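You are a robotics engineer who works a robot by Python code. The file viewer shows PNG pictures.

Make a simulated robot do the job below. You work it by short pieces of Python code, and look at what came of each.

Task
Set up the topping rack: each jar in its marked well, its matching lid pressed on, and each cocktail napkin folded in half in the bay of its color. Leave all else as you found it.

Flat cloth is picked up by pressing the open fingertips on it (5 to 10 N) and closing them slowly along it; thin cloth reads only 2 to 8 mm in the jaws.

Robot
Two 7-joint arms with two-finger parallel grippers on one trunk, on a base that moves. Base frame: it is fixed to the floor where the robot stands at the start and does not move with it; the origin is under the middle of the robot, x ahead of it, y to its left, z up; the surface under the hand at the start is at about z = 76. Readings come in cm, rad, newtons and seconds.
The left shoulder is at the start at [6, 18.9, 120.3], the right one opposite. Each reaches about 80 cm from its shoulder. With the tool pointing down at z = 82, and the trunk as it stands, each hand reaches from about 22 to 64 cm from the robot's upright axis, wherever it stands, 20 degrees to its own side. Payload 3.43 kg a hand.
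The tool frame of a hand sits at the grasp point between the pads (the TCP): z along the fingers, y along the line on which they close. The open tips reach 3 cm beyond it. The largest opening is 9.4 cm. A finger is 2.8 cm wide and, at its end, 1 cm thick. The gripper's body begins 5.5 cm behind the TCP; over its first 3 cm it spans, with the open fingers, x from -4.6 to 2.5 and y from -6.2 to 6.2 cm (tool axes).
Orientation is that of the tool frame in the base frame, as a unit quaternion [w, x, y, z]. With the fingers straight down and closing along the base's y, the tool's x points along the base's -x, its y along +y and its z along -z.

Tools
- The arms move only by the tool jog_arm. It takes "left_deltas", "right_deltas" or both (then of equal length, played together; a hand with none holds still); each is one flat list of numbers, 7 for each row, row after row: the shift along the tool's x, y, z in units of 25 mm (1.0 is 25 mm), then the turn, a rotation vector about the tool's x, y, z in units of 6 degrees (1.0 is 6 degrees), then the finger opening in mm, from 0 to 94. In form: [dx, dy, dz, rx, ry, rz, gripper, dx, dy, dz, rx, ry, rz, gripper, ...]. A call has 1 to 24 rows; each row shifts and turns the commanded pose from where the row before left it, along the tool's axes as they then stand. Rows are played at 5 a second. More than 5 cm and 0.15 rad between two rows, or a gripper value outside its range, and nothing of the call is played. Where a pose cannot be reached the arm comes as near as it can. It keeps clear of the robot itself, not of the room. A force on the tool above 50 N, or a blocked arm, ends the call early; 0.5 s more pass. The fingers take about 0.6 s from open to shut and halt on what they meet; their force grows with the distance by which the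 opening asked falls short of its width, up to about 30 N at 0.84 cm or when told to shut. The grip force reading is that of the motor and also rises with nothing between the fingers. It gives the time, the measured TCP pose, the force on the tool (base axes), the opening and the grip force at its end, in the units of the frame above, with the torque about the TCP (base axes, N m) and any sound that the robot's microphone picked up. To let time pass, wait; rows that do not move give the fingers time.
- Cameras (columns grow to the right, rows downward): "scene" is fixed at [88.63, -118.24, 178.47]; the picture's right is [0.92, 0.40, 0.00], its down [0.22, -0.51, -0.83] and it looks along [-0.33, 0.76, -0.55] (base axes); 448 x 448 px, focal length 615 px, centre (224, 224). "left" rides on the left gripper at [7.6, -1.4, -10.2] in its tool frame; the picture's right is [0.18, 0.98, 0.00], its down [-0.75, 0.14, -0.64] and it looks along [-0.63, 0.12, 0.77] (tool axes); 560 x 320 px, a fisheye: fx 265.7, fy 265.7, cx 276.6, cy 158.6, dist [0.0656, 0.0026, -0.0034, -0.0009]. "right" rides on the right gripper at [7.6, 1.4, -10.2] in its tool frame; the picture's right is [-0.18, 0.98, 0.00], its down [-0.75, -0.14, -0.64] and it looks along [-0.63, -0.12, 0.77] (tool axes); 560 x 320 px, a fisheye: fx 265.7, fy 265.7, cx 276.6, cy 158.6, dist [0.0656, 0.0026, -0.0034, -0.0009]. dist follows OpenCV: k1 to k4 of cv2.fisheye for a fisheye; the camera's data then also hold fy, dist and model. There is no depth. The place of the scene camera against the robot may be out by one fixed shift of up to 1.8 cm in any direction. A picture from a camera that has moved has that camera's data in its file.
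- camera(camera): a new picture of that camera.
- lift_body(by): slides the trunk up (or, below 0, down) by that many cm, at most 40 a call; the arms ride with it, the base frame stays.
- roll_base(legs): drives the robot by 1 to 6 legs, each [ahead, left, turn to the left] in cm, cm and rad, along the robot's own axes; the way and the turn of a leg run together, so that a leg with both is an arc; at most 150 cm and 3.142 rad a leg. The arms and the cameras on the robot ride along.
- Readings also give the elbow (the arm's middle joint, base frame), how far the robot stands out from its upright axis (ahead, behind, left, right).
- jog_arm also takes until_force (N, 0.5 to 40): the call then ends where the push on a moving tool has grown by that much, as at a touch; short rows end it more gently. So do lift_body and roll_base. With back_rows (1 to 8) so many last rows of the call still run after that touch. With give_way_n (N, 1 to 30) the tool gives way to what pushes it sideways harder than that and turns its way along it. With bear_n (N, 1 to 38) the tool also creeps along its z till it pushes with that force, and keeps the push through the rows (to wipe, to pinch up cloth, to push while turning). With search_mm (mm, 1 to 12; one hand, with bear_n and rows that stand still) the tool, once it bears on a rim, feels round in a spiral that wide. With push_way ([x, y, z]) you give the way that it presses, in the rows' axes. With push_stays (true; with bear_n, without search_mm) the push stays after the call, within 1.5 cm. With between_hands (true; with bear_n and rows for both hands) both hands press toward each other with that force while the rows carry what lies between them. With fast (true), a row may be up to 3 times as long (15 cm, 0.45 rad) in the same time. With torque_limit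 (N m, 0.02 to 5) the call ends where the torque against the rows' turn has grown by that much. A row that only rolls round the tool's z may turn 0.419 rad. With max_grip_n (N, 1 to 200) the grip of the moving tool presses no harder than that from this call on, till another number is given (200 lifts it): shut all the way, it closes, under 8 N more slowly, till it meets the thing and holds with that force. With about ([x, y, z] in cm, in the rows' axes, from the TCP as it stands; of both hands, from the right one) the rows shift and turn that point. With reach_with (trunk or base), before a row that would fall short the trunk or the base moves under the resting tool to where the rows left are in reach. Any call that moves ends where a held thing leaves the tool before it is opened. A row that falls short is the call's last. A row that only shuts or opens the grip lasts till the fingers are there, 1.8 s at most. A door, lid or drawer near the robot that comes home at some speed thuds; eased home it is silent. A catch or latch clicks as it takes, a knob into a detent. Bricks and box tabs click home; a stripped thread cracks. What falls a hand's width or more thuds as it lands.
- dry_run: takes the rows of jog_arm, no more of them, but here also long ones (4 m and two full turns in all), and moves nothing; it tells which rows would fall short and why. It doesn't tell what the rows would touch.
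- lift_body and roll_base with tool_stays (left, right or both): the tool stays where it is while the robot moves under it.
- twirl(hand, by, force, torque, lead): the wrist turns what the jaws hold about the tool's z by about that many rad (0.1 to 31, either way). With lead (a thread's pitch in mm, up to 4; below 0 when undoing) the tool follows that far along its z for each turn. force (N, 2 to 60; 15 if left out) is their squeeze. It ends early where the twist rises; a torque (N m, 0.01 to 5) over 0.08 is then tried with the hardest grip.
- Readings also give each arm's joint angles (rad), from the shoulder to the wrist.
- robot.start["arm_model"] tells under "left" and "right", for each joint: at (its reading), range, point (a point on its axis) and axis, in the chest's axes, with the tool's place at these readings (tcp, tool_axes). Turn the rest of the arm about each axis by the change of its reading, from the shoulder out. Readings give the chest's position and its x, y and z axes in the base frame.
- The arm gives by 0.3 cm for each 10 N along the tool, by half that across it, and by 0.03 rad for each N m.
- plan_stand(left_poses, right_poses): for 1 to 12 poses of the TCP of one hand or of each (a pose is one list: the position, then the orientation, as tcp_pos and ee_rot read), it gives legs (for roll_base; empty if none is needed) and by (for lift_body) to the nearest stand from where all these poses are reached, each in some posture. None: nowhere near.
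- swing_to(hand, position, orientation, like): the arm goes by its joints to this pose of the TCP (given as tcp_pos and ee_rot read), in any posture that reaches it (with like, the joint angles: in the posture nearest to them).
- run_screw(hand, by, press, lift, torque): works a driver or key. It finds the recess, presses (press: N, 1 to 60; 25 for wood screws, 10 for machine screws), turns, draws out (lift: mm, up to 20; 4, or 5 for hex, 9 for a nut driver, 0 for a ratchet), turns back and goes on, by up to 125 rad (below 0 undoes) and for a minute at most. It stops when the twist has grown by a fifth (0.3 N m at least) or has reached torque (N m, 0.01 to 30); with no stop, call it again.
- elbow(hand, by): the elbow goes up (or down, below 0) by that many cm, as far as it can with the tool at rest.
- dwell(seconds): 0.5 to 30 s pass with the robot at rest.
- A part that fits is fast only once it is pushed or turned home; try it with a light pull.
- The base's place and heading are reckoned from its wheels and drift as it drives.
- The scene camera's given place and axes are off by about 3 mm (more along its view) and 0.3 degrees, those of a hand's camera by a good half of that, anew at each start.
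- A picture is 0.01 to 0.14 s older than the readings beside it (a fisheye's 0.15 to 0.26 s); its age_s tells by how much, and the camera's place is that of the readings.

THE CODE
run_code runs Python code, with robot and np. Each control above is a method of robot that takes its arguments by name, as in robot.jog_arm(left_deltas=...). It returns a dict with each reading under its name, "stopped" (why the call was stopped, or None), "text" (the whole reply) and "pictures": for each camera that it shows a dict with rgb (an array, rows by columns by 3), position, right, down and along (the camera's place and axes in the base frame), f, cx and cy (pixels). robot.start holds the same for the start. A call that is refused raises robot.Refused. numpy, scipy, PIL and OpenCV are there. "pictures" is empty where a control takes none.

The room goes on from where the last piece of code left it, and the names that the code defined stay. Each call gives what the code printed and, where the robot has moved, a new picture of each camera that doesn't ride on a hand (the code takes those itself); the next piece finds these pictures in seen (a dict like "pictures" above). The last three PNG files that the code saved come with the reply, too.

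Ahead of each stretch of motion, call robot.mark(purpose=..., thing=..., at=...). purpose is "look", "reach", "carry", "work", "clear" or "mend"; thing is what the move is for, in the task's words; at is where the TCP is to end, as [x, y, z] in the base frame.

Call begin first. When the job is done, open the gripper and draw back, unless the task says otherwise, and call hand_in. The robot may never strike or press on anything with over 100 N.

Request:
begin()

```text
The code runs in /workdir/runs/start0.
clock: 0.0
left_tcp_pos: [35.66, 28.26, 97.4]
left_ee_rot: [-0.001, 0.0, 1.0, 0.0]
left_contact_force: [0.4, -0.2, -0.5]
left_wrist_torque: [-0.01, 0.0, 0.0]
left_gripper_width: 9.39
left_grasp_force: 0.0
left_joint angles: [0.305, 0.363, 0.492, 1.998, 0.0, 0.286, -0.307]
left_elbow: [24.73, 24.96, 142.92]
right_tcp_pos: [33.97, -8.09, 99.86]
right_ee_rot: [-0.001, -0.001, 1.0, 0.0]
right_contact_force: [-0.6, 0.4, -0.3]
right_wrist_torque: [0.01, 0.03, 0.0]
right_gripper_width: 9.41
right_grasp_force: 0.0
right_joint angles: [-0.367, 0.295, 0.443, 2.073, 0.0, 0.328, 0.367]
right_elbow: [22.8, -12.44, 144.85]
trunk travel left (down, up): [-77.5, 21.5]
robot x, y, heading: [-0.34, -0.18, -0.004]
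stands out: [40.5, 23.0, 34.5, 27.3]
chest position: [0.15, 0.1, 120.32]
chest axes: [[1.0, 0.0, -0.0013], [0.0, 1.0, -0.0006], [0.0013, 0.0006, 1.0]]
at 0 s; pictures: scene
```

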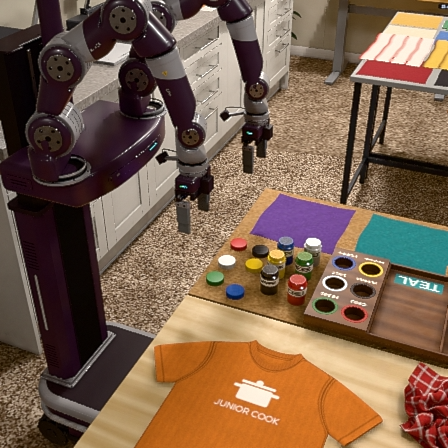

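```python
from PIL import Image
import cv2, json
print(robot.start.keys())
print(robot.start['text'])
print(robot.start['arm_model'])
P={}
for c in ['scene','left','right']:
    r=robot.camera(camera=c)
    p=r['pictures'][c]; P[c]=p
    print(c,{k:v for k,v in p.items() if k!='rgb'})
    im=Image.fromarray(p['rgb'])
    im.resize((im.width*3 if c=='scene' else im.width*2,im.height*3 if c=='scene' else im.height*2),Image.LANCZOS).save(f'{c}0.png')
```

```text
dict_keys(['stopped', 'text', 'clock', 'left_tcp_pos', 'left_ee_rot', 'left_contact_force', 'left_wrist_torque', 'left_gripper_width', 'left_grasp_force', 'left_joint angles', 'left_elbow', 'right_tcp_pos', 'right_ee_rot', 'right_contact_force', 'right_wrist_torque', 'right_gripper_width', 'right_grasp_force', 'right_joint angles', 'right_elbow', 'trunk travel left (down, up)', 'robot x, y, heading', 'stands out', 'chest position', 'chest axes', 'pictures', 'arm_model'])
clock: 0.0
left_tcp_pos: [35.66, 28.26, 97.4]
left_ee_rot: [-0.001, 0.0, 1.0, 0.0]
left_contact_force: [0.4, -0.2, -0.5]
left_wrist_torque: [-0.01, 0.0, 0.0]
left_gripper_width: 9.39
left_grasp_force: 0.0
left_joint angles: [0.305, 0.363, 0.492, 1.998, 0.0, 0.286, -0.307]
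left_elbow: [24.73, 24.96, 142.92]
right_tcp_pos: [33.97, -8.09, 99.86]
right_ee_rot: [-0.001, -0.001, 1.0, 0.0]
right_contact_force: [-0.6, 0.4, -0.3]
right_wrist_torque: [0.01, 0.03, 0.0]
right_gripper_width: 9.41
right_grasp_force: 0.0
right_joint angles: [-0.367, 0.295, 0.443, 2.073, 0.0, 0.328, 0.367]
right_elbow: [22.8, -12.44, 144.85]
trunk travel left (down, up): [-77.5, 21.5]
robot x, y, heading: [-0.34, -0.18, -0.004]
stands out: [40.5, 23.0, 34.5, 27.3]
chest position: [0.15, 0.1, 120.32]
chest axes: [[1.0, 0.0, -0.0013], [0.0, 1.0, -0.0006], [0.0013, 0.0006, 1.0]]
{'left': {'at': [0.30631, 0.36355, 0.49218, 1.99875, 0.0, 0.28693, -0.30631], 'range': [[-2.25147, 2.25147], [-0.31416, 2.70526], [-0.45379, 1.65806], [0.03491, 2.56563], [-2.86234, 2.86234], [-2.00713, 0.95993], [-3.00197, 3.00197]], 'point': [[5.85, 18.81, -9.94], [5.84, 18.81, 0.06], [11.2, 20.5, 14.91], [24.79, 24.8, 22.72], [30.31, 26.54, 15.41], [35.3, 28.12, -2.22], [35.31, 28.13, -9.22]], 'axis': [[-0.0013, -0.0006, 1.0], [-0.3015, 0.9535, 0.0002], [-0.3015, 0.9535, 0.0002], [-0.3015, 0.9535, 0.0002], [-0.2714, -0.086, 0.9586], [-0.3015, 0.9535, 0.0002], [-0.0017, -0.0007, 1.0]], 'slides': [False, False, False, False, False, False, False], 'tcp': [35.34, 28.14, -22.72], 'tool_axes': [[-1.0, 0.0001, -0.0017], [0.0, 1.0, 0.0007], [0.0017, 0.0007, -1.0]]}, 'right': {'at': [-0.36617, 0.29514, 0.44349, 2.07397, -0.00035, 0.32865, 0.36634], 'range': [[-2.25147, 2.25147], [-0.31416, 2.70526], [-0.45379, 1.65806], [0.03491, 2.56563], [-2.86234, 2.86234], [-2.00713, 0.95993], [-3.00197, 3.00197]], 'point': [[5.85, -18.95, -9.96], [5.84, -18.96, 0.04], [10.13, -17.31, 15.23], [22.5, -12.58, 24.65], [28.18, -10.39, 17.59], [33.75, -8.26, 0.19], [33.76, -8.25, -6.81]], 'axis': [[0.0013, 0.0006, -1.0], [-0.358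, 0.9337, 0.0001], [-0.358, 0.9337, 0.0001], [-0.358, 0.9337, 0.0001], [0.3029, 0.1162, -0.9459], [-0.3584, 0.9336, 0.0], [0.0017, 0.0006, -1.0]], 'slides': [False, False, False, False, False, False, False], 'tcp': [33.79, -8.24, -20.31], 'tool_axes': [[-1.0, -0.0001, -0.0017], [-0.0001, 1.0, 0.0006], [0.0017, 0.0006, -1.0]]}}
scene {'position': array([  88.63, -118.24,  178.47]), 'right': array([0.9172, 0.3984, 0.    ]), 'down': array([ 0.2199, -0.5064, -0.8338]), 'along': array([-0.3322,  0.7648, -0.5521]), 'f': 615.4, 'cx': 224.0, 'cy': 224.0, 'age_s': 0.025}
left {'position': array([ 28.08,  26.94, 107.5 ]), 'right': array([-1.845e-01,  9.828e-01,  6.000e-04]), 'down': array([0.7543, 0.1412, 0.6411]), 'along': array([ 0.6301,  0.1187, -0.7675]), 'f': 265.7, 'cx': 276.6, 'cy': 158.6, 'fy': 265.7, 'dist': array([ 0.0656,  0.0026, -0.0034, -0.0009]), 'model': 'fisheye', 'age_s': 0.238}
right {'position': array([ 26.49,  -6.52, 110.16]), 'right': array([ 1.849e-01,  9.827e-01, -3.000e-04]), 'down': array([ 0.7538, -0.1417,  0.6417]), 'along': array([ 0.6306, -0.1188, -0.7669]), 'f': 265.7, 'cx': 276.6, 'cy': 158.6, 'fy': 265.7, 'dist': array([ 0.0656,  0.0026, -0.0034, -0.0009]), 'model': 'fisheye', 'age_s': 0.207}
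at 0 s; pictures: scene0.png, left0.png, right0.png
```

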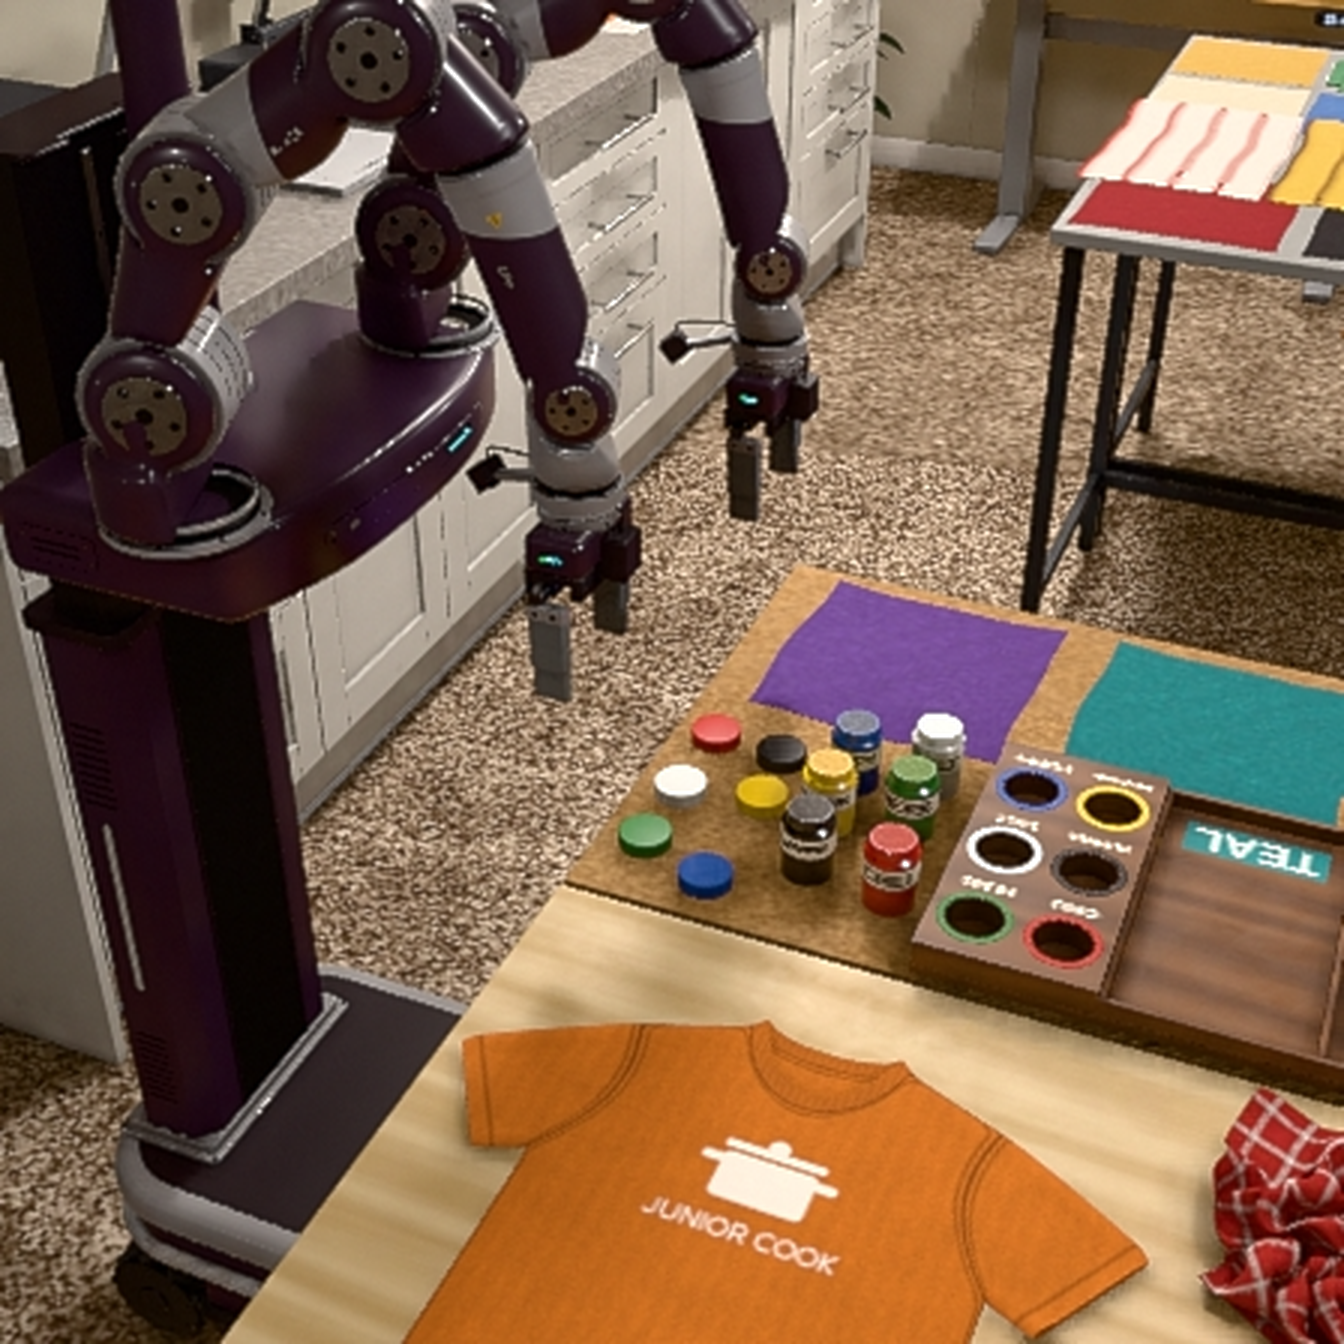

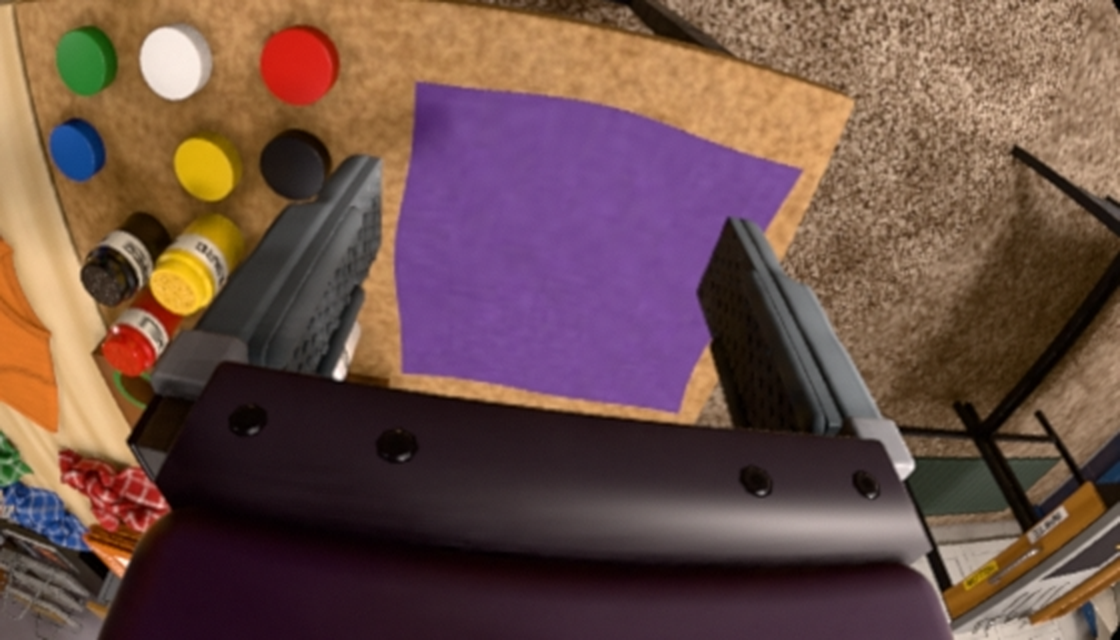

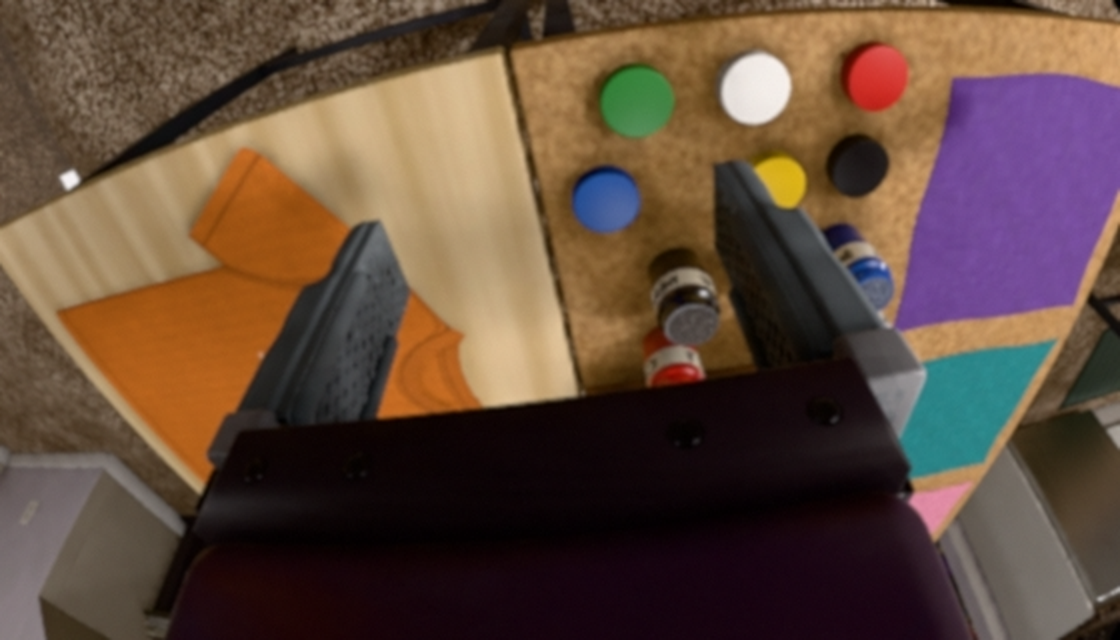

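```python
from scipy.spatial.transform import Rotation as R
from PIL import ImageDraw
def proj(p,X):
    X=np.asarray(X,float); d=X-p['position']
    x=d@p['right']; y=d@p['down']; z=d@p['along']
    if p.get('model')=='fisheye':
        r=np.hypot(x,y)+1e-12; th=np.arctan2(r,z); k=p['dist']
        td=th*(1+k[0]*th**2+k[1]*th**4+k[2]*th**6+k[3]*th**8)
        u=p['cx']+p['f']*td*x/r; v=p['cy']+p['fy']*td*y/r
        u=np.where(th>1.5,-1000,u)
    else:
        u=p['cx']+p['f']*x/z; v=p['cy']+p['f']*y/z
    return np.stack([u,v],-1)
def ray(p,u,v):
    a=(u-p['cx'])/p['f']; b=(v-p['cy'])/p.get('fy',p['f'])
    if p.get('model')=='fisheye':
        td=np.hypot(a,b)+1e-12; th=td; k=p['dist']
        for _ in range(20):
            th=td/(1+k[0]*th**2+k[1]*th**4+k[2]*th**6+k[3]*th**8)
        d=np.sin(th)*(a/td*p['right']+b/td*p['down'])+np.cos(th)*p['along']
    else:
        d=a*p['right']+b*p['down']+p['along']
    return d/np.linalg.norm(d)
def onz(p,u,v,z):
    d=ray(p,u,v); return p['position']+d*(z-p['position'][2])/d[2]
def tri(obs):
    A=np.zeros((3,3)); b=np.zeros(3)
    for p,u,v in obs:
        d=ray(p,u,v); M=np.eye(3)-np.outer(d,d); A+=M; b+=M@p['position']
    X=np.linalg.solve(A,b)
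    return X,[np.round(proj(p,X)-[u,v],1) for p,u,v in obs]
def ortho(p,z,x0,x1,y0,y1,s=10,grid=5,name=None):
    # x to the right, y up
    xs=np.arange(x0,x1,1/s); ys=np.arange(y1,y0,-1/s)
    X,Y=np.meshgrid(xs,ys); uv=proj(p,np.stack([X,Y,np.full_like(X,z)],-1)).astype(np.float32)
    im=cv2.remap(p['rgb'],uv[...,0],uv[...,1],cv2.INTER_CUBIC)
    I=Image.fromarray(im)
    if grid:
        D=ImageDraw.Draw(I,'RGBA')
        for x in np.arange(np.ceil(x0/grid)*grid,x1,grid):
            D.line([((x-x0)*s,0),((x-x0)*s,I.height)],fill=(0,255,255,80)); D.text(((x-x0)*s+2,2),f'{x:g}',fill=(255,255,255,255))
        for y in np.arange(np.ceil(y0/grid)*grid,y1,grid):
            D.line([(0,(y1-y)*s),(I.width,(y1-y)*s)],fill=(0,255,255,80)); D.text((2,(y1-y)*s+2),f'{y:g}',fill=(255,255,255,255))
    if name: I.save(name)
    return I
ortho(P['scene'],76,10,110,-40,60,12,name='a.png')
ortho(P['left'],76,10,130,-40,60,10,name='b.png')
ortho(P['right'],76,10,130,-40,60,10,name='c.png')
for n,s,l,r in [('red',(716,732),(300,64),(876,77)),('white',(680,783),(175,62),(756,88)),('green',(645,832),(85,61),(637,101)),('blue',(705,872),(76,149),(606,200)),('black',(781,750),(294,164),(858,166))]:
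    o=[(P['scene'],(s[0]+.5)/3-.5,(s[1]+.5)/3-.5),(P['left'],(l[0]+.5)/2-.5,(l[1]+.5)/2-.5),(P['right'],(r[0]+.5)/2-.5,(r[1]+.5)/2-.5)]
    print(n,tri(o),tri(o[1:]))
```

```text
red (array([36.50656458, 13.28531268, 77.79216736]), [array([2. , 1.2]), array([-4.2, -0.9]), array([ 3.4, -3.3])]) (array([37.05307572, 13.35416538, 76.82667088]), [array([-0.2,  1.6]), array([-0. , -1.4])])
white (array([36.62687325,  4.64358921, 77.86424271]), [array([2.3, 1. ]), array([-4.1, -1.4]), array([ 2.5, -3.4])]) (array([37.182339  ,  4.59061272, 77.00404709]), [array([-0.1,  1. ]), array([-0.1, -1. ])])
green (array([36.56570419, -3.00491956, 77.808596  ]), [array([2.3, 1. ]), array([-3.7, -1.1]), array([ 1.9, -3.3])]) (array([37.0978014 , -3.19482884, 76.97403562]), [array([-0. ,  0.9]), array([-0.1, -0.9])])
blue (array([43.23688838, -5.81620278, 77.72564394]), [array([1.7, 0.8]), array([-3.2, -0.5]), array([ 1.9, -2.4])]) (array([43.85145841, -6.10507886, 76.90841651]), [array([-0. ,  0.8]), array([-0.1, -0.8])])
black (array([43.0297052 , 12.63942409, 77.93303446]), [array([1.2, 1.4]), array([-3.8, -0.2]), array([ 4.1, -2.1])]) (array([43.72080754, 12.61873537, 76.81880197]), [array([-0.1,  1.1]), array([-0.1, -1. ])])
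at 0 s; pictures: a.png, b.png, c.png
```

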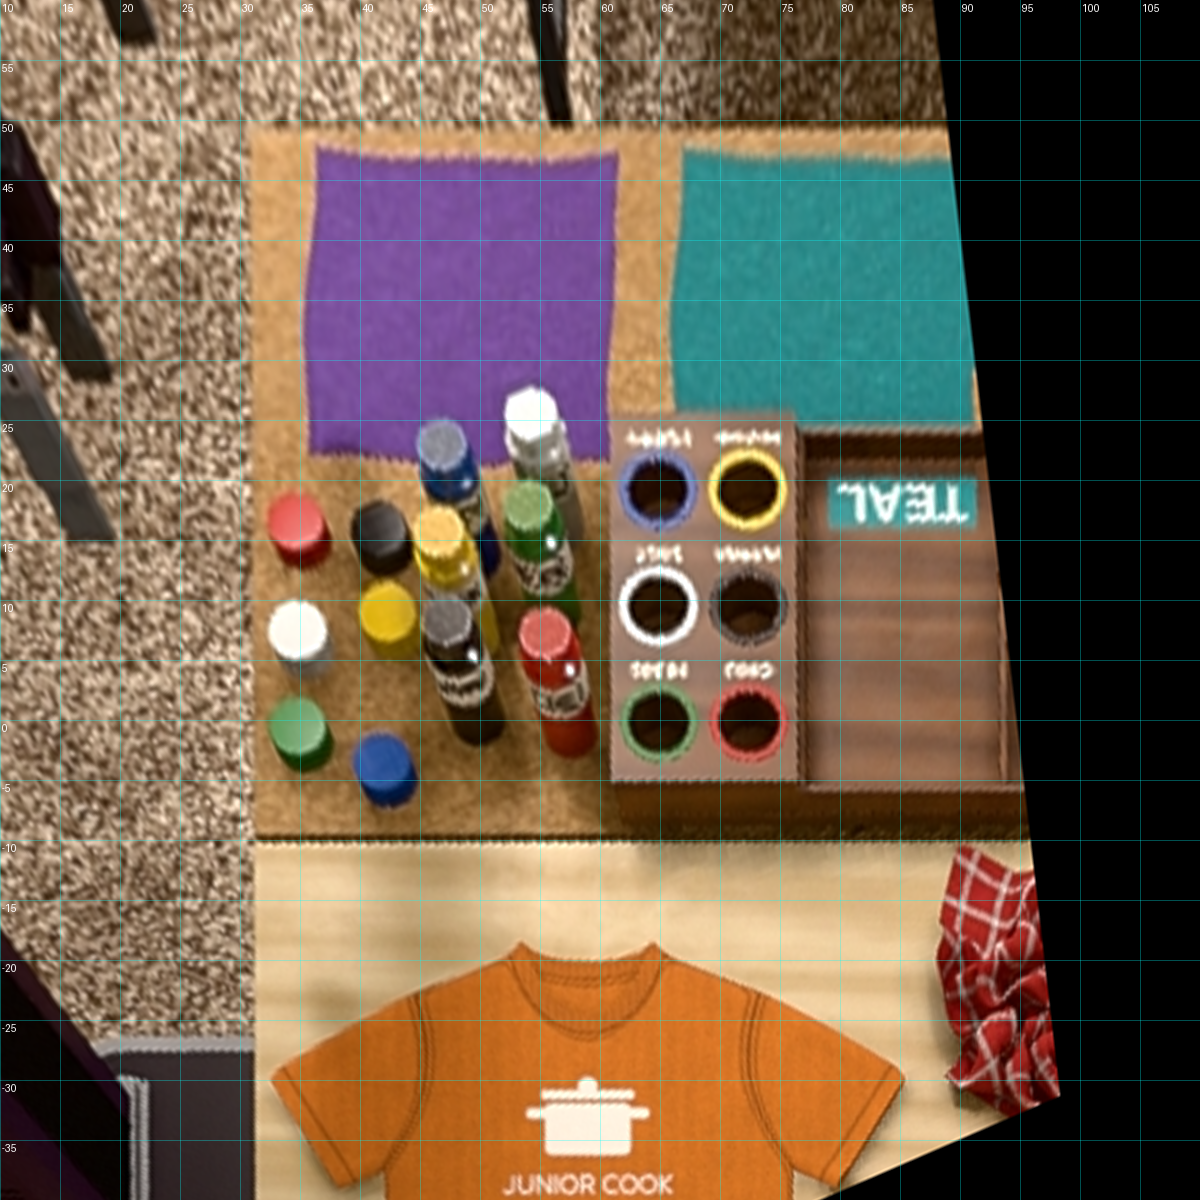

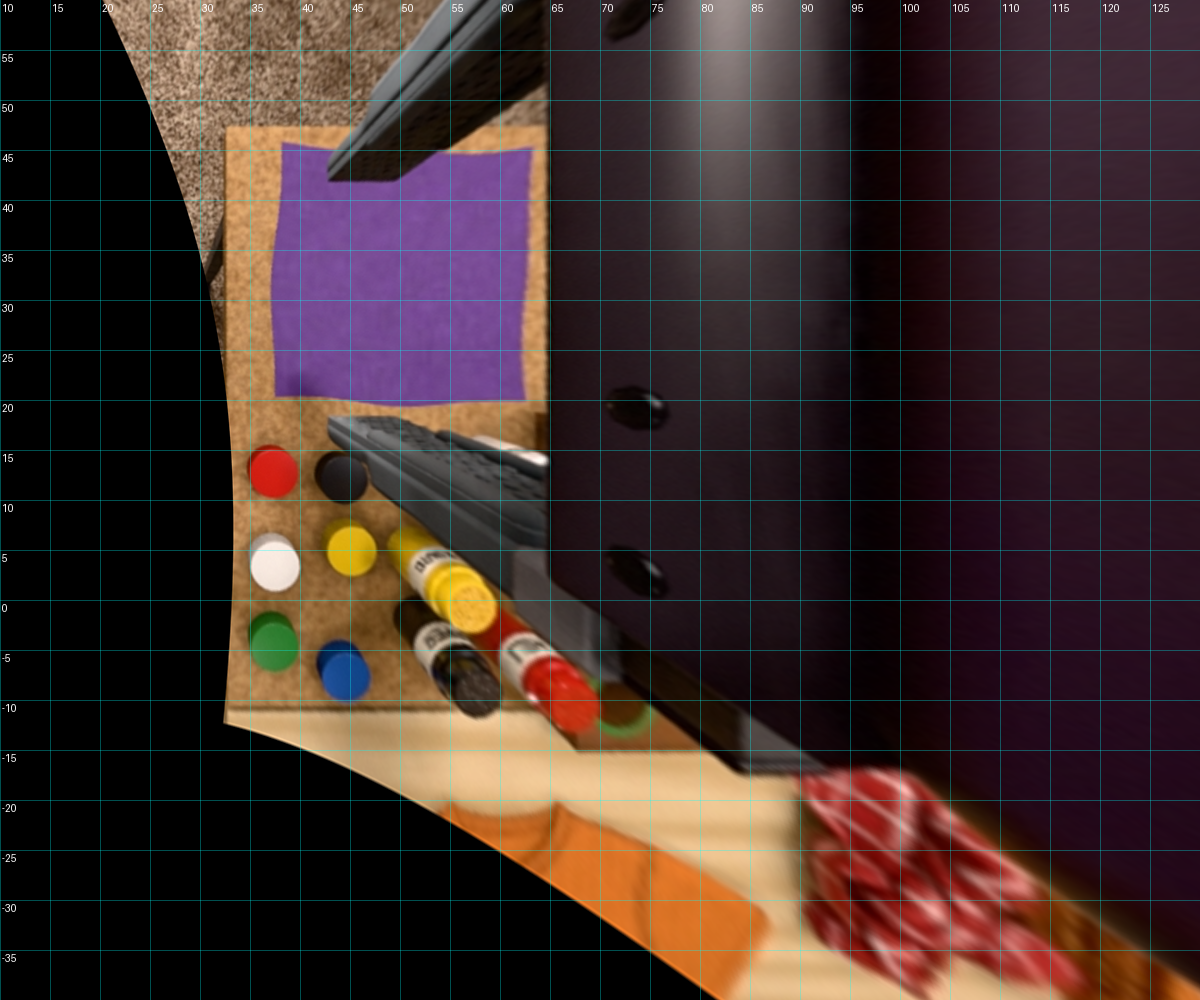

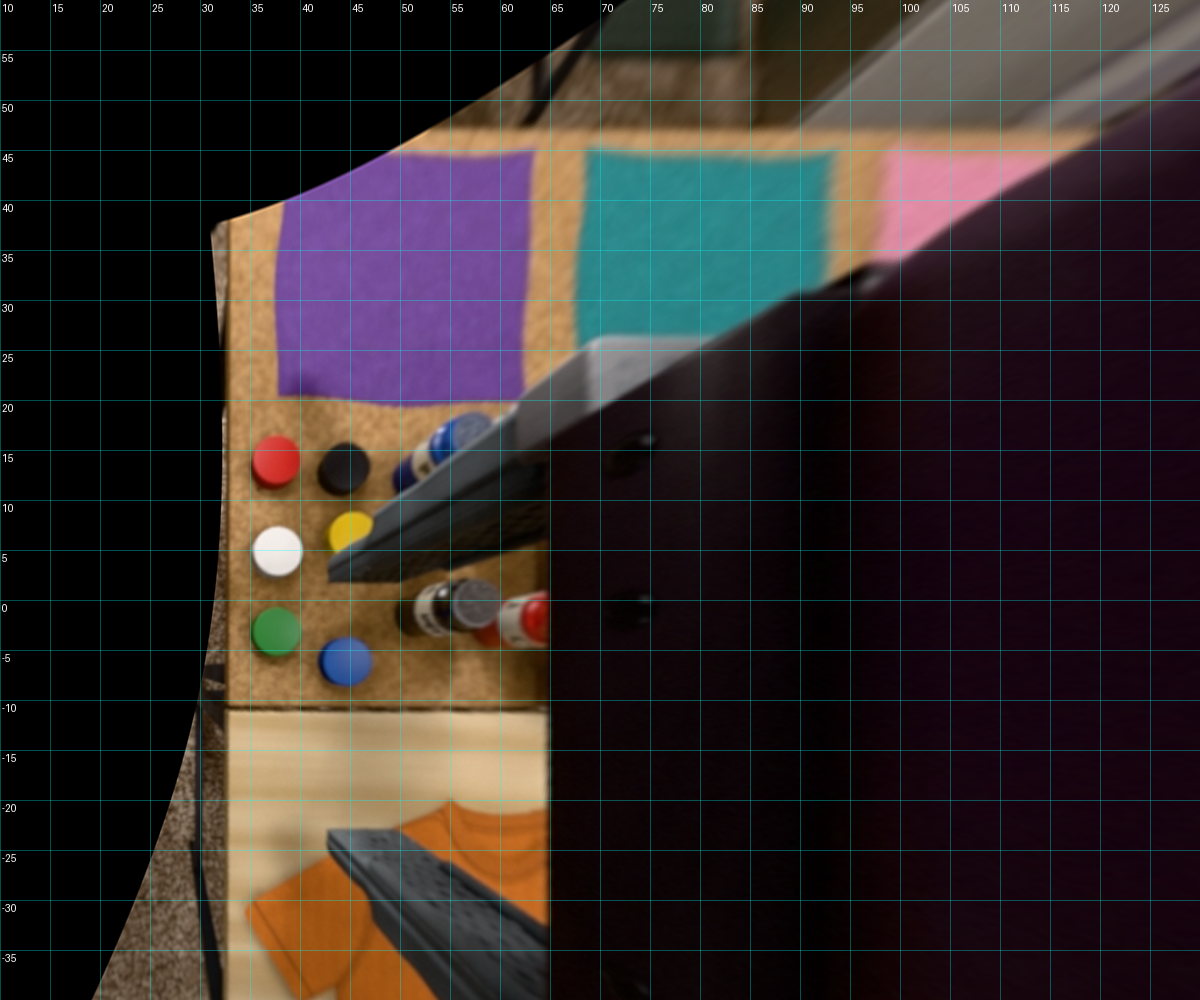

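```python
def shot(c,n=1):
    ims=[]
    for i in range(n):
        p=robot.camera(camera=c)['pictures'][c]; ims.append(p['rgb'].astype(np.float32))
    p=dict(p); p['rgb']=np.clip(np.mean(ims,0)+.5,0,255).astype(np.uint8); return p
S0=shot('scene',6); L0=shot('left',4); R0=shot('right',4)
def crop(p,u0,u1,v0,v1,s=6,name=None,marks=(),curves=(),gamma=1.0,ticks=10):
    im=p['rgb']
    if gamma!=1: im=(255*(im/255.)**gamma).astype(np.uint8)
    us=u0+(np.arange((u1-u0)*s))/s; vs=v0+(np.arange((v1-v0)*s))/s
    U,V=np.meshgrid(us,vs)
    I=Image.fromarray(cv2.remap(im,U.astype(np.float32),V.astype(np.float32),cv2.INTER_CUBIC))
    D=ImageDraw.Draw(I,'RGBA')
    if ticks:
        for u in range(int(np.ceil(u0/ticks)*ticks),u1,ticks): D.line([((u-u0)*s,0),((u-u0)*s,6)],fill='white'); D.text(((u-u0)*s+2,6),str(u),fill='white')
        for v in range(int(np.ceil(v0/ticks)*ticks),v1,ticks): D.line([(0,(v-v0)*s),(6,(v-v0)*s)],fill='white'); D.text((8,(v-v0)*s-4),str(v),fill='white')
    for X in marks:
        u,v=(proj(p,X)-[u0,v0])*s; D.line([(u-5,v),(u+5,v)],fill=(255,0,255,255)); D.line([(u,v-5),(u,v+5)],fill=(255,0,255,255))
    for C in curves:
        uv=(proj(p,C)-[u0,v0])*s; D.line([tuple(a) for a in uv],fill=(0,255,255,200))
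    if name: I.save(name)
    return I
def circ(x,y,z,r,n=48):
    t=np.linspace(0,2*np.pi,n+1); return np.stack([x+r*np.cos(t),y+r*np.sin(t),np.full_like(t,z)],-1)
crop(S0,190,400,220,340,7,'a.png')
crop(L0,0,220,0,220,6,'b.png',gamma=.8)
crop(R0,240,500,0,200,6,'c.png',gamma=.8)
for nm,(u,v),zs in [('other leg',(1030,610),[0]),('other leg2',(1087,548),[0]),('other leg3',(1143,430),[0]),('other corner',(1053,235),[70,76,85]),('base rr',(125,1180),[10,20,30]),('base left edge',(440,1000),[10,20,30]),('col front right',(215,1140),[20,25,30]),('col front left',(335,1005),[20,25,30]),('cab',(865,262),[0]),('cab2',(310,810),[0]),('desk foot',(985,250),[0])]:
    print(nm,[onz(S0,u/3,v/3,z).round(1) for z in zs])
```

```text
other leg [array([ 33.6, 174.3,   0. ])]
other leg2 [array([ 38. , 201.3,   0. ])]
other leg3 [array([ 37.4, 257.7,   0. ])]
other corner [array([ 29. , 177.4,  70. ]), array([ 32.3, 161.1,  76. ]), array([ 37.3, 136.5,  85. ])]
base rr [array([-28.5,  -8.9,  10. ]), array([-21.6, -15.4,  20. ]), array([-14.6, -21.8,  30. ])]
base left edge [array([-9.6, 32.1, 10. ]), array([-3.8, 23.2, 20. ]), array([ 2. , 14.2, 30. ])]
col front right [array([-15.9,  -6.6,  20. ]), array([-12.6, -10.1,  25. ]), array([ -9.3, -13.7,  30. ])]
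col front left [array([-15.1,  17.3,  20. ]), array([-11.9,  13. ,  25. ]), array([-8.6,  8.7, 30. ])]
cab [array([-50.1, 328.7,   0. ])]
cab2 [array([-55.3,  70.2,   0. ])]
desk foot [array([-23.4, 349.8,   0. ])]
at 0 s; pictures: a.png, b.png, c.png
```

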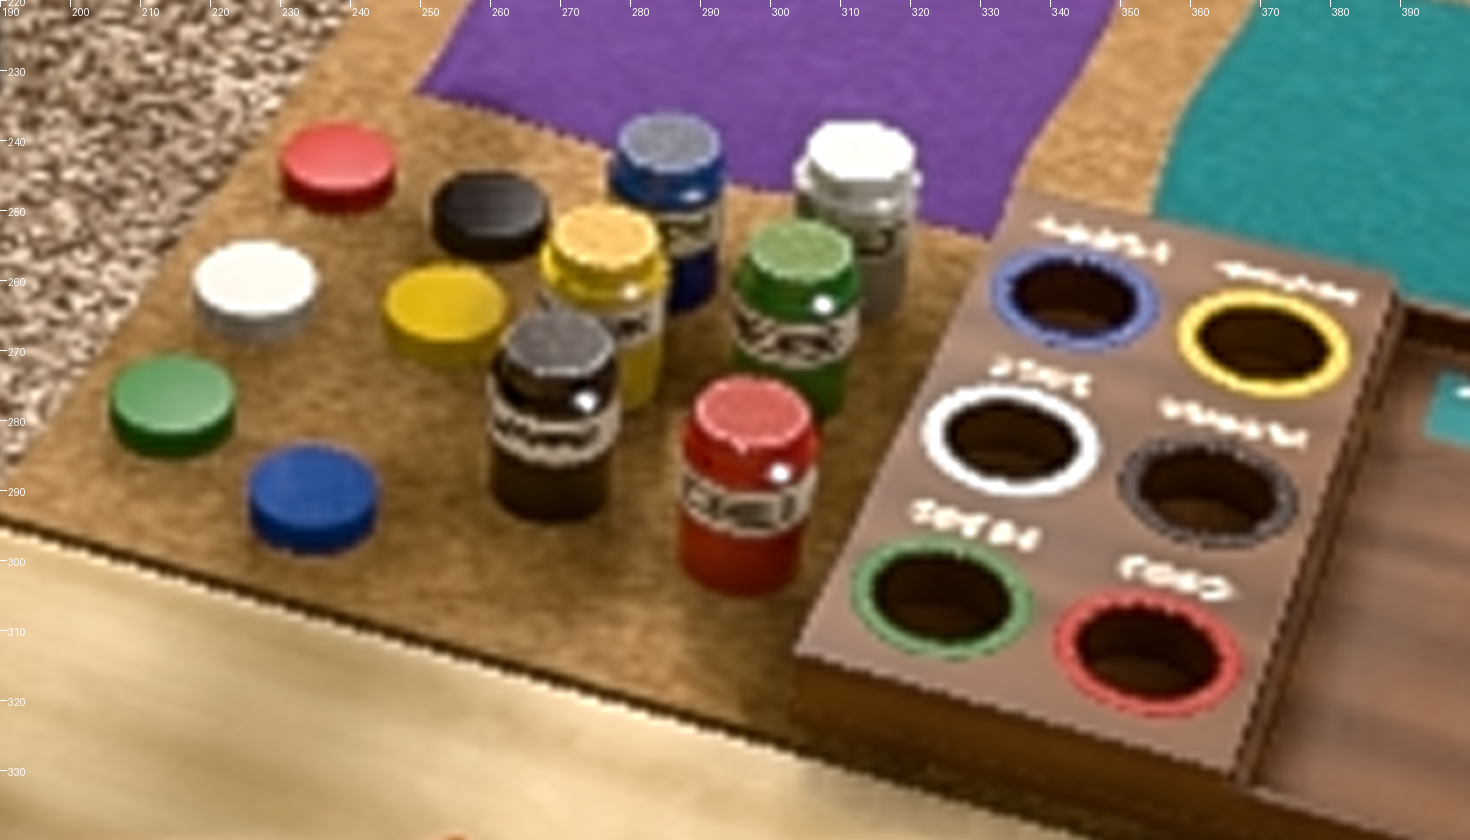

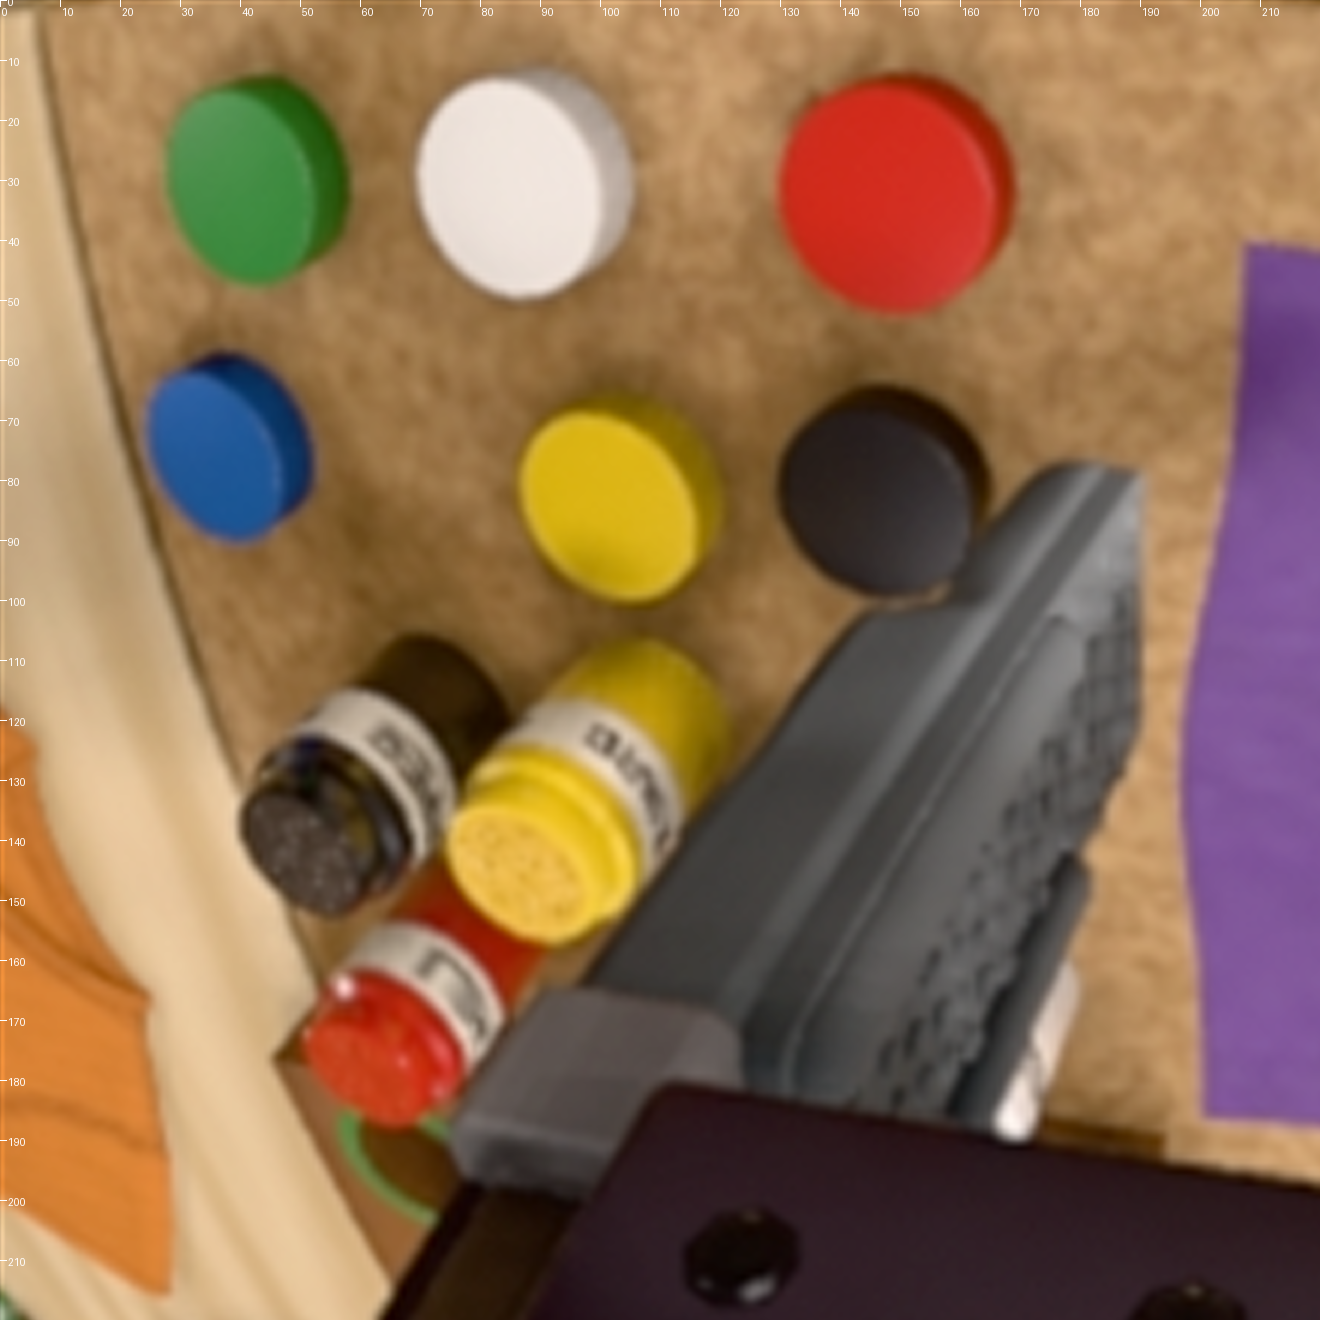

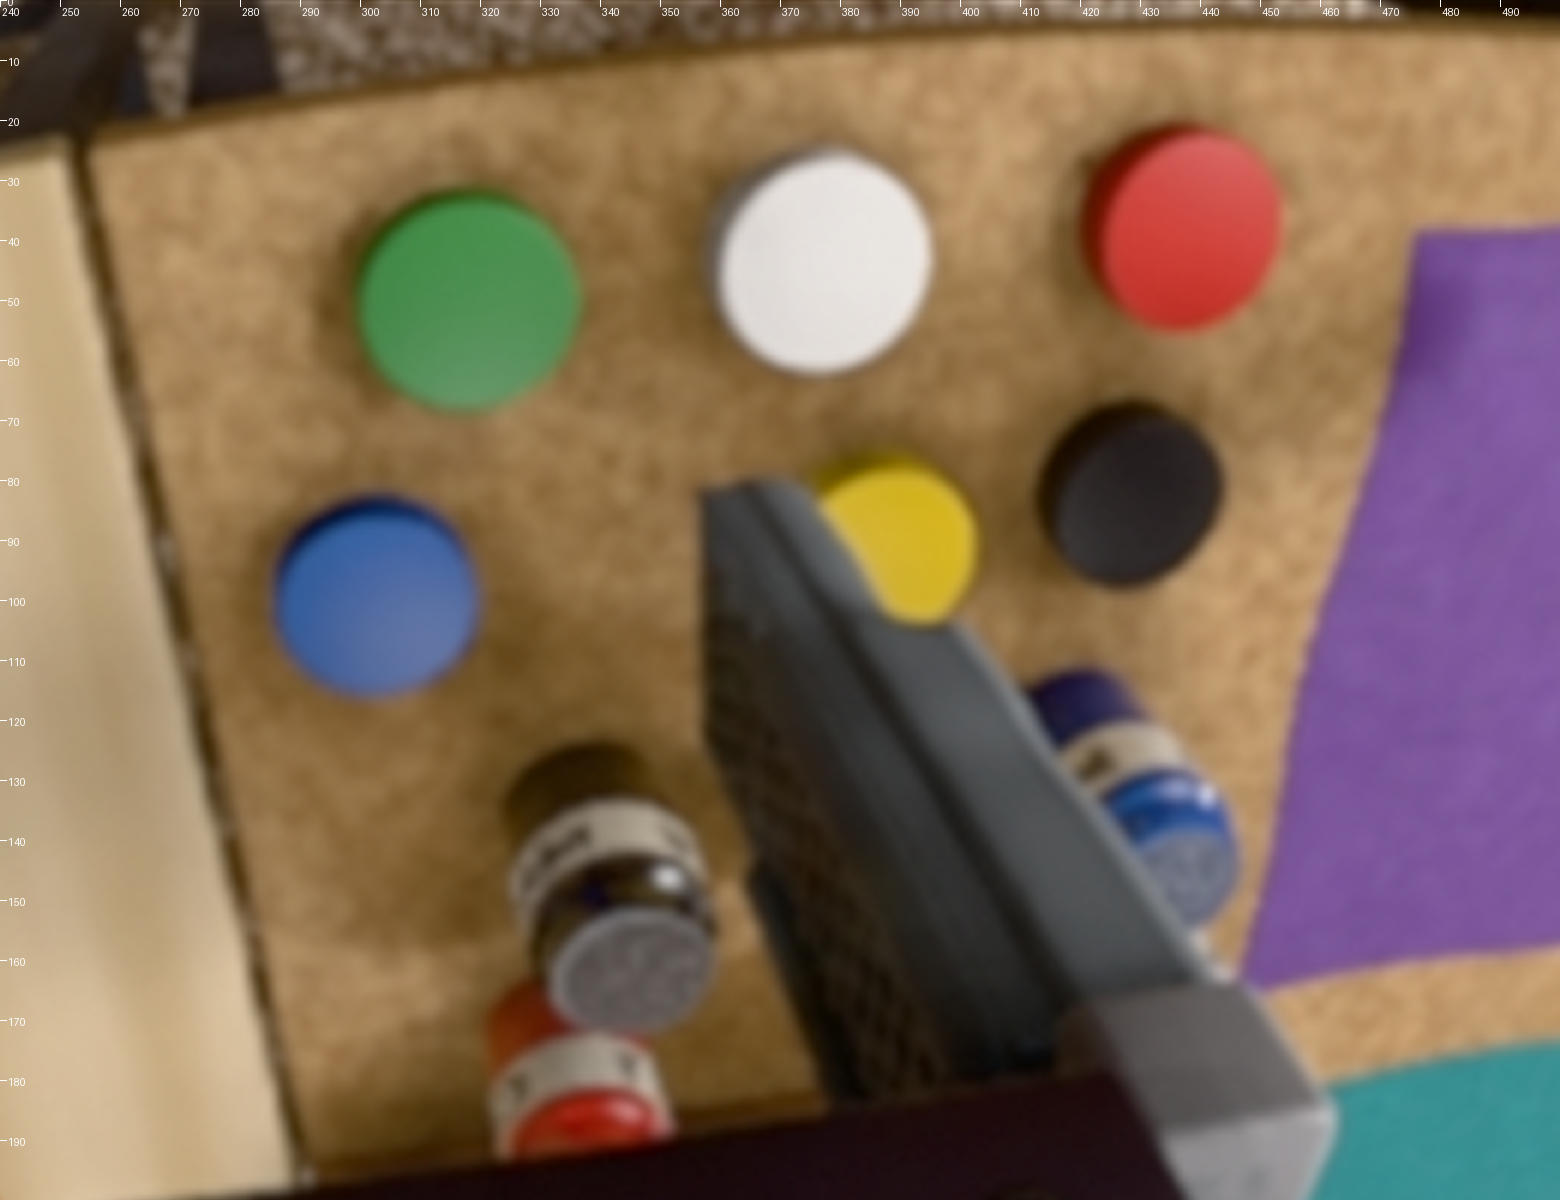

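```python
from scipy.optimize import least_squares
from scipy.ndimage import map_coordinates, gaussian_filter
def edge_pts(p,x,y,z,r,w=2.5,angs=None,n=60,sig=0.6,minq=6):
    im=np.stack([gaussian_filter(p['rgb'][...,i].astype(float),sig) for i in range(3)],-1)
    t=np.linspace(0,2*np.pi,n,endpoint=False) if angs is None else np.radians(np.asarray(angs,float))
    f=lambda t:proj(p,np.stack([x+r*np.cos(t),y+r*np.sin(t),np.full_like(t,z)],-1))
    uv=f(t); tg=f(t+.01)-uv; nr=np.stack([tg[:,1],-tg[:,0]],-1); nr/=np.linalg.norm(nr,axis=1)[:,None]
    s=np.arange(-w,w+.01,.1); out=[]
    for a,b in zip(uv,nr):
        q=a+s[:,None]*b
        g=lambda q:np.stack([map_coordinates(im[...,i],[q[:,1],q[:,0]],order=1,mode='nearest') for i in range(3)],-1)
        e=np.linalg.norm(g(q+.5*b)-g(q-.5*b),axis=1); k=e.argmax()
        if 0<k<len(s)-1 and e[k]>minq: out.append(q[k])
    return np.array(out).reshape(-1,2)
def onzs(p,uv,z): return np.array([onz(p,u,v,z) for u,v in uv])
def fitc(p,x,y,z,r,fixr=False,ws=(3,2,1.5),angs=None):
    for w in ws:
        E=edge_pts(p,x,y,z,r,w,angs); Q=onzs(p,E,z)[:,:2]
        if fixr:
            s=least_squares(lambda a:np.hypot(*(Q-a).T)-r,[x,y],loss='cauchy',f_scale=.04); x,y=s.x
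        else:
            s=least_squares(lambda a:np.hypot(*(Q-a[:2]).T)-a[2],[x,y,r],loss='cauchy',f_scale=.04); x,y,r=s.x
    return np.array([x,y,z,r]),float(np.median(np.abs(s.fun))),len(E)
lidS=dict(red=(339,160),white=(255,281),green=(173,395),blue=(313,487),yellow=(445,303),black=(490,208))
lidL=dict(red=(886,199),white=(510,187),green=(241,187),blue=(214,457),yellow=(609,506),black=(875,500))
lidR=dict(red=(1192,231),white=(826,264),green=(470,303),blue=(377,603),black=(1138,497))
obs={}
for k in lidS:
    obs[k]={}
    for nm,p,d,u0,v0,s in [('S',S0,lidS,190,220,7),('L',L0,lidL,0,0,6),('R',R0,lidR,240,0,6)]:
        if k in d:
            X=onz(p,u0+d[k][0]/s,v0+d[k][1]/s,77.4)
            c,e,n=fitc(p,X[0],X[1],77.4,2.35,ws=(1.5,1.2))
            obs[k][nm]=proj(p,c[:3]); print(k,nm,c.round(2),round(e,3),n)
    if 'R' in obs[k]: print('   ',tri([(L0,*obs[k]['L']),(R0,*obs[k]['R'])]))
print(tri([(L0,1246/6,243/6),(R0,240+1415/6,232/6)]),tri([(L0,1204/6,1117/6),(R0,240+1238/6,992/6)]))
```

```text
red S [35.28 14.87 77.4   2.31] 0.069 59
red L [36.94 13.33 77.4   2.32] 0.023 57
red R [37.19 13.25 77.4   2.27] 0.02 60
    (array([37.08782771, 13.2783319 , 77.32536053]), [array([-0.1,  1. ]), array([-0. , -0.9])])
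white S [35.47  5.84 77.4   2.39] 0.061 60
white L [37.08  4.47 77.4   2.35] 0.024 60
white R [37.29  4.47 77.4   2.34] 0.016 60
    (array([37.18295296,  4.4622993 , 77.42399641]), [array([-0. ,  0.8]), array([-0. , -0.8])])
green S [35.43 -2.03 77.4   2.33] 0.054 58
green L [36.99 -3.29 77.4   2.33] 0.034 58
green R [37.2  -3.22 77.4   2.28] 0.017 60
    (array([37.06855196, -3.22523902, 77.49380716]), [array([-0. ,  0.7]), array([-0.1, -0.8])])
blue S [42.39 -5.01 77.4   2.33] 0.065 60
blue L [43.86 -6.13 77.4   2.31] 0.033 60
blue R [43.98 -6.13 77.4   2.32] 0.023 60
    (array([43.9096373 , -6.1234985 , 77.42305273]), [array([0. , 0.4]), array([-0. , -0.4])])
yellow S [42.88  7.31 77.4   2.35] 0.086 60
yellow L [44.39  5.89 77.4   2.33] 0.028 60
black S [42.18 14.19 77.4   2.28] 0.086 57
black L [43.62 12.69 77.4   2.29] 0.024 55
black R [43.84 12.54 77.4   2.29] 0.033 42
    (array([43.8027578 , 12.59780906, 77.25764118]), [array([-0.1,  0.8]), array([-0.1, -0.7])])
(array([37.61801209, 20.38576568, 76.05179899]), [array([-0.2,  1.3]), array([-0., -1.])]) (array([62.269353  , 20.0274923 , 76.12138646]), [array([ 0. , -0.4]), array([0.1, 0.4])])
at 0 s; pictures: none, as the robot has not moved
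```

```python
def adj(p,d,rv):
    q=dict(p); Rm=R.from_rotvec(rv); q['position']=p['position']+d
    for k in ['right','down','along']: q[k]=Rm.apply(p[k])
    return q
LID={}
for k in obs:
    Xs=[onz(p,*obs[k][nm],77.4) for nm,p in [('L',L0),('R',R0)] if nm in obs[k]]
    LID[k]=np.mean(Xs,0)
LID['yellow']+=[0.1,-0.03,0]
pts=[(LID[k],obs[k]['S']) for k in LID]
crop(S0,230,448,170,290,7,'a.png')
crop(L0,180,440,20,220,6,'b.png')
def res(a):
    q=adj(S0,a[:3],a[3:])
    return np.concatenate([np.concatenate([(proj(q,X)-uv)/0.25 for X,uv in pts]),a[:3]/1.0,a[3:]/0.005])
s=least_squares(res,np.zeros(6)); print(s.x,s.fun.round(1)); SC=s.x
S=adj(S0,SC[:3],SC[3:])
jS=dict(blue=(669,144),white=(861,152),yellow=(604,237),green=(801,251),black=(560,344),red=(752,411))
jL=dict(yellow=(526,872),black=(303,853),red=(371,1066))
jR=dict(black=(632,971),blue=(1185,878))
for k in jS:
    o=[(S,190+jS[k][0]/7,220+jS[k][1]/7)]
    if k in jL:o.append((L0,jL[k][0]/6,jL[k][1]/6))
    if k in jR:o.append((R0,240+jR[k][0]/6,jR[k][1]/6))
    if len(o)>1: print(k,tri(o))
print('rack corner',tri([(S,190+793/7,220+652/7),(L0,272/6,1058/6)]))
```

```text
[ 0.39756611  0.84367213 -1.00887334 -0.00375832 -0.00233065 -0.00194376] [ 0.5  0.2  0.4 -0.   0.  -0.1  0.  -0.5  0.2  0.4 -1.2  0.   0.4  0.8
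 -1.  -0.8 -0.5 -0.4]
blue (array([51.032645  , 12.26700341, 82.63011768]), [array([ 0.2, -0.4]), array([-0.6, -0.5])])
yellow (array([50.78261286,  5.38310428, 82.72459865]), [array([ 0.1, -0. ]), array([-0. , -0.2])])
black (array([51.41225115, -1.46546285, 82.73632552]), [array([-0.3,  0.3]), array([0.1, 0.4]), array([0.4, 0.2])])
red (array([58.81345737, -2.26602629, 82.67672222]), [array([-0.4,  0.1]), array([0.3, 0.5])])
rack corner (array([ 63.10083955, -10.21318775,  79.61604424]), [array([ 0., -0.]), array([ 0., -0.])])
at 0 s; pictures: a.png, b.png
```

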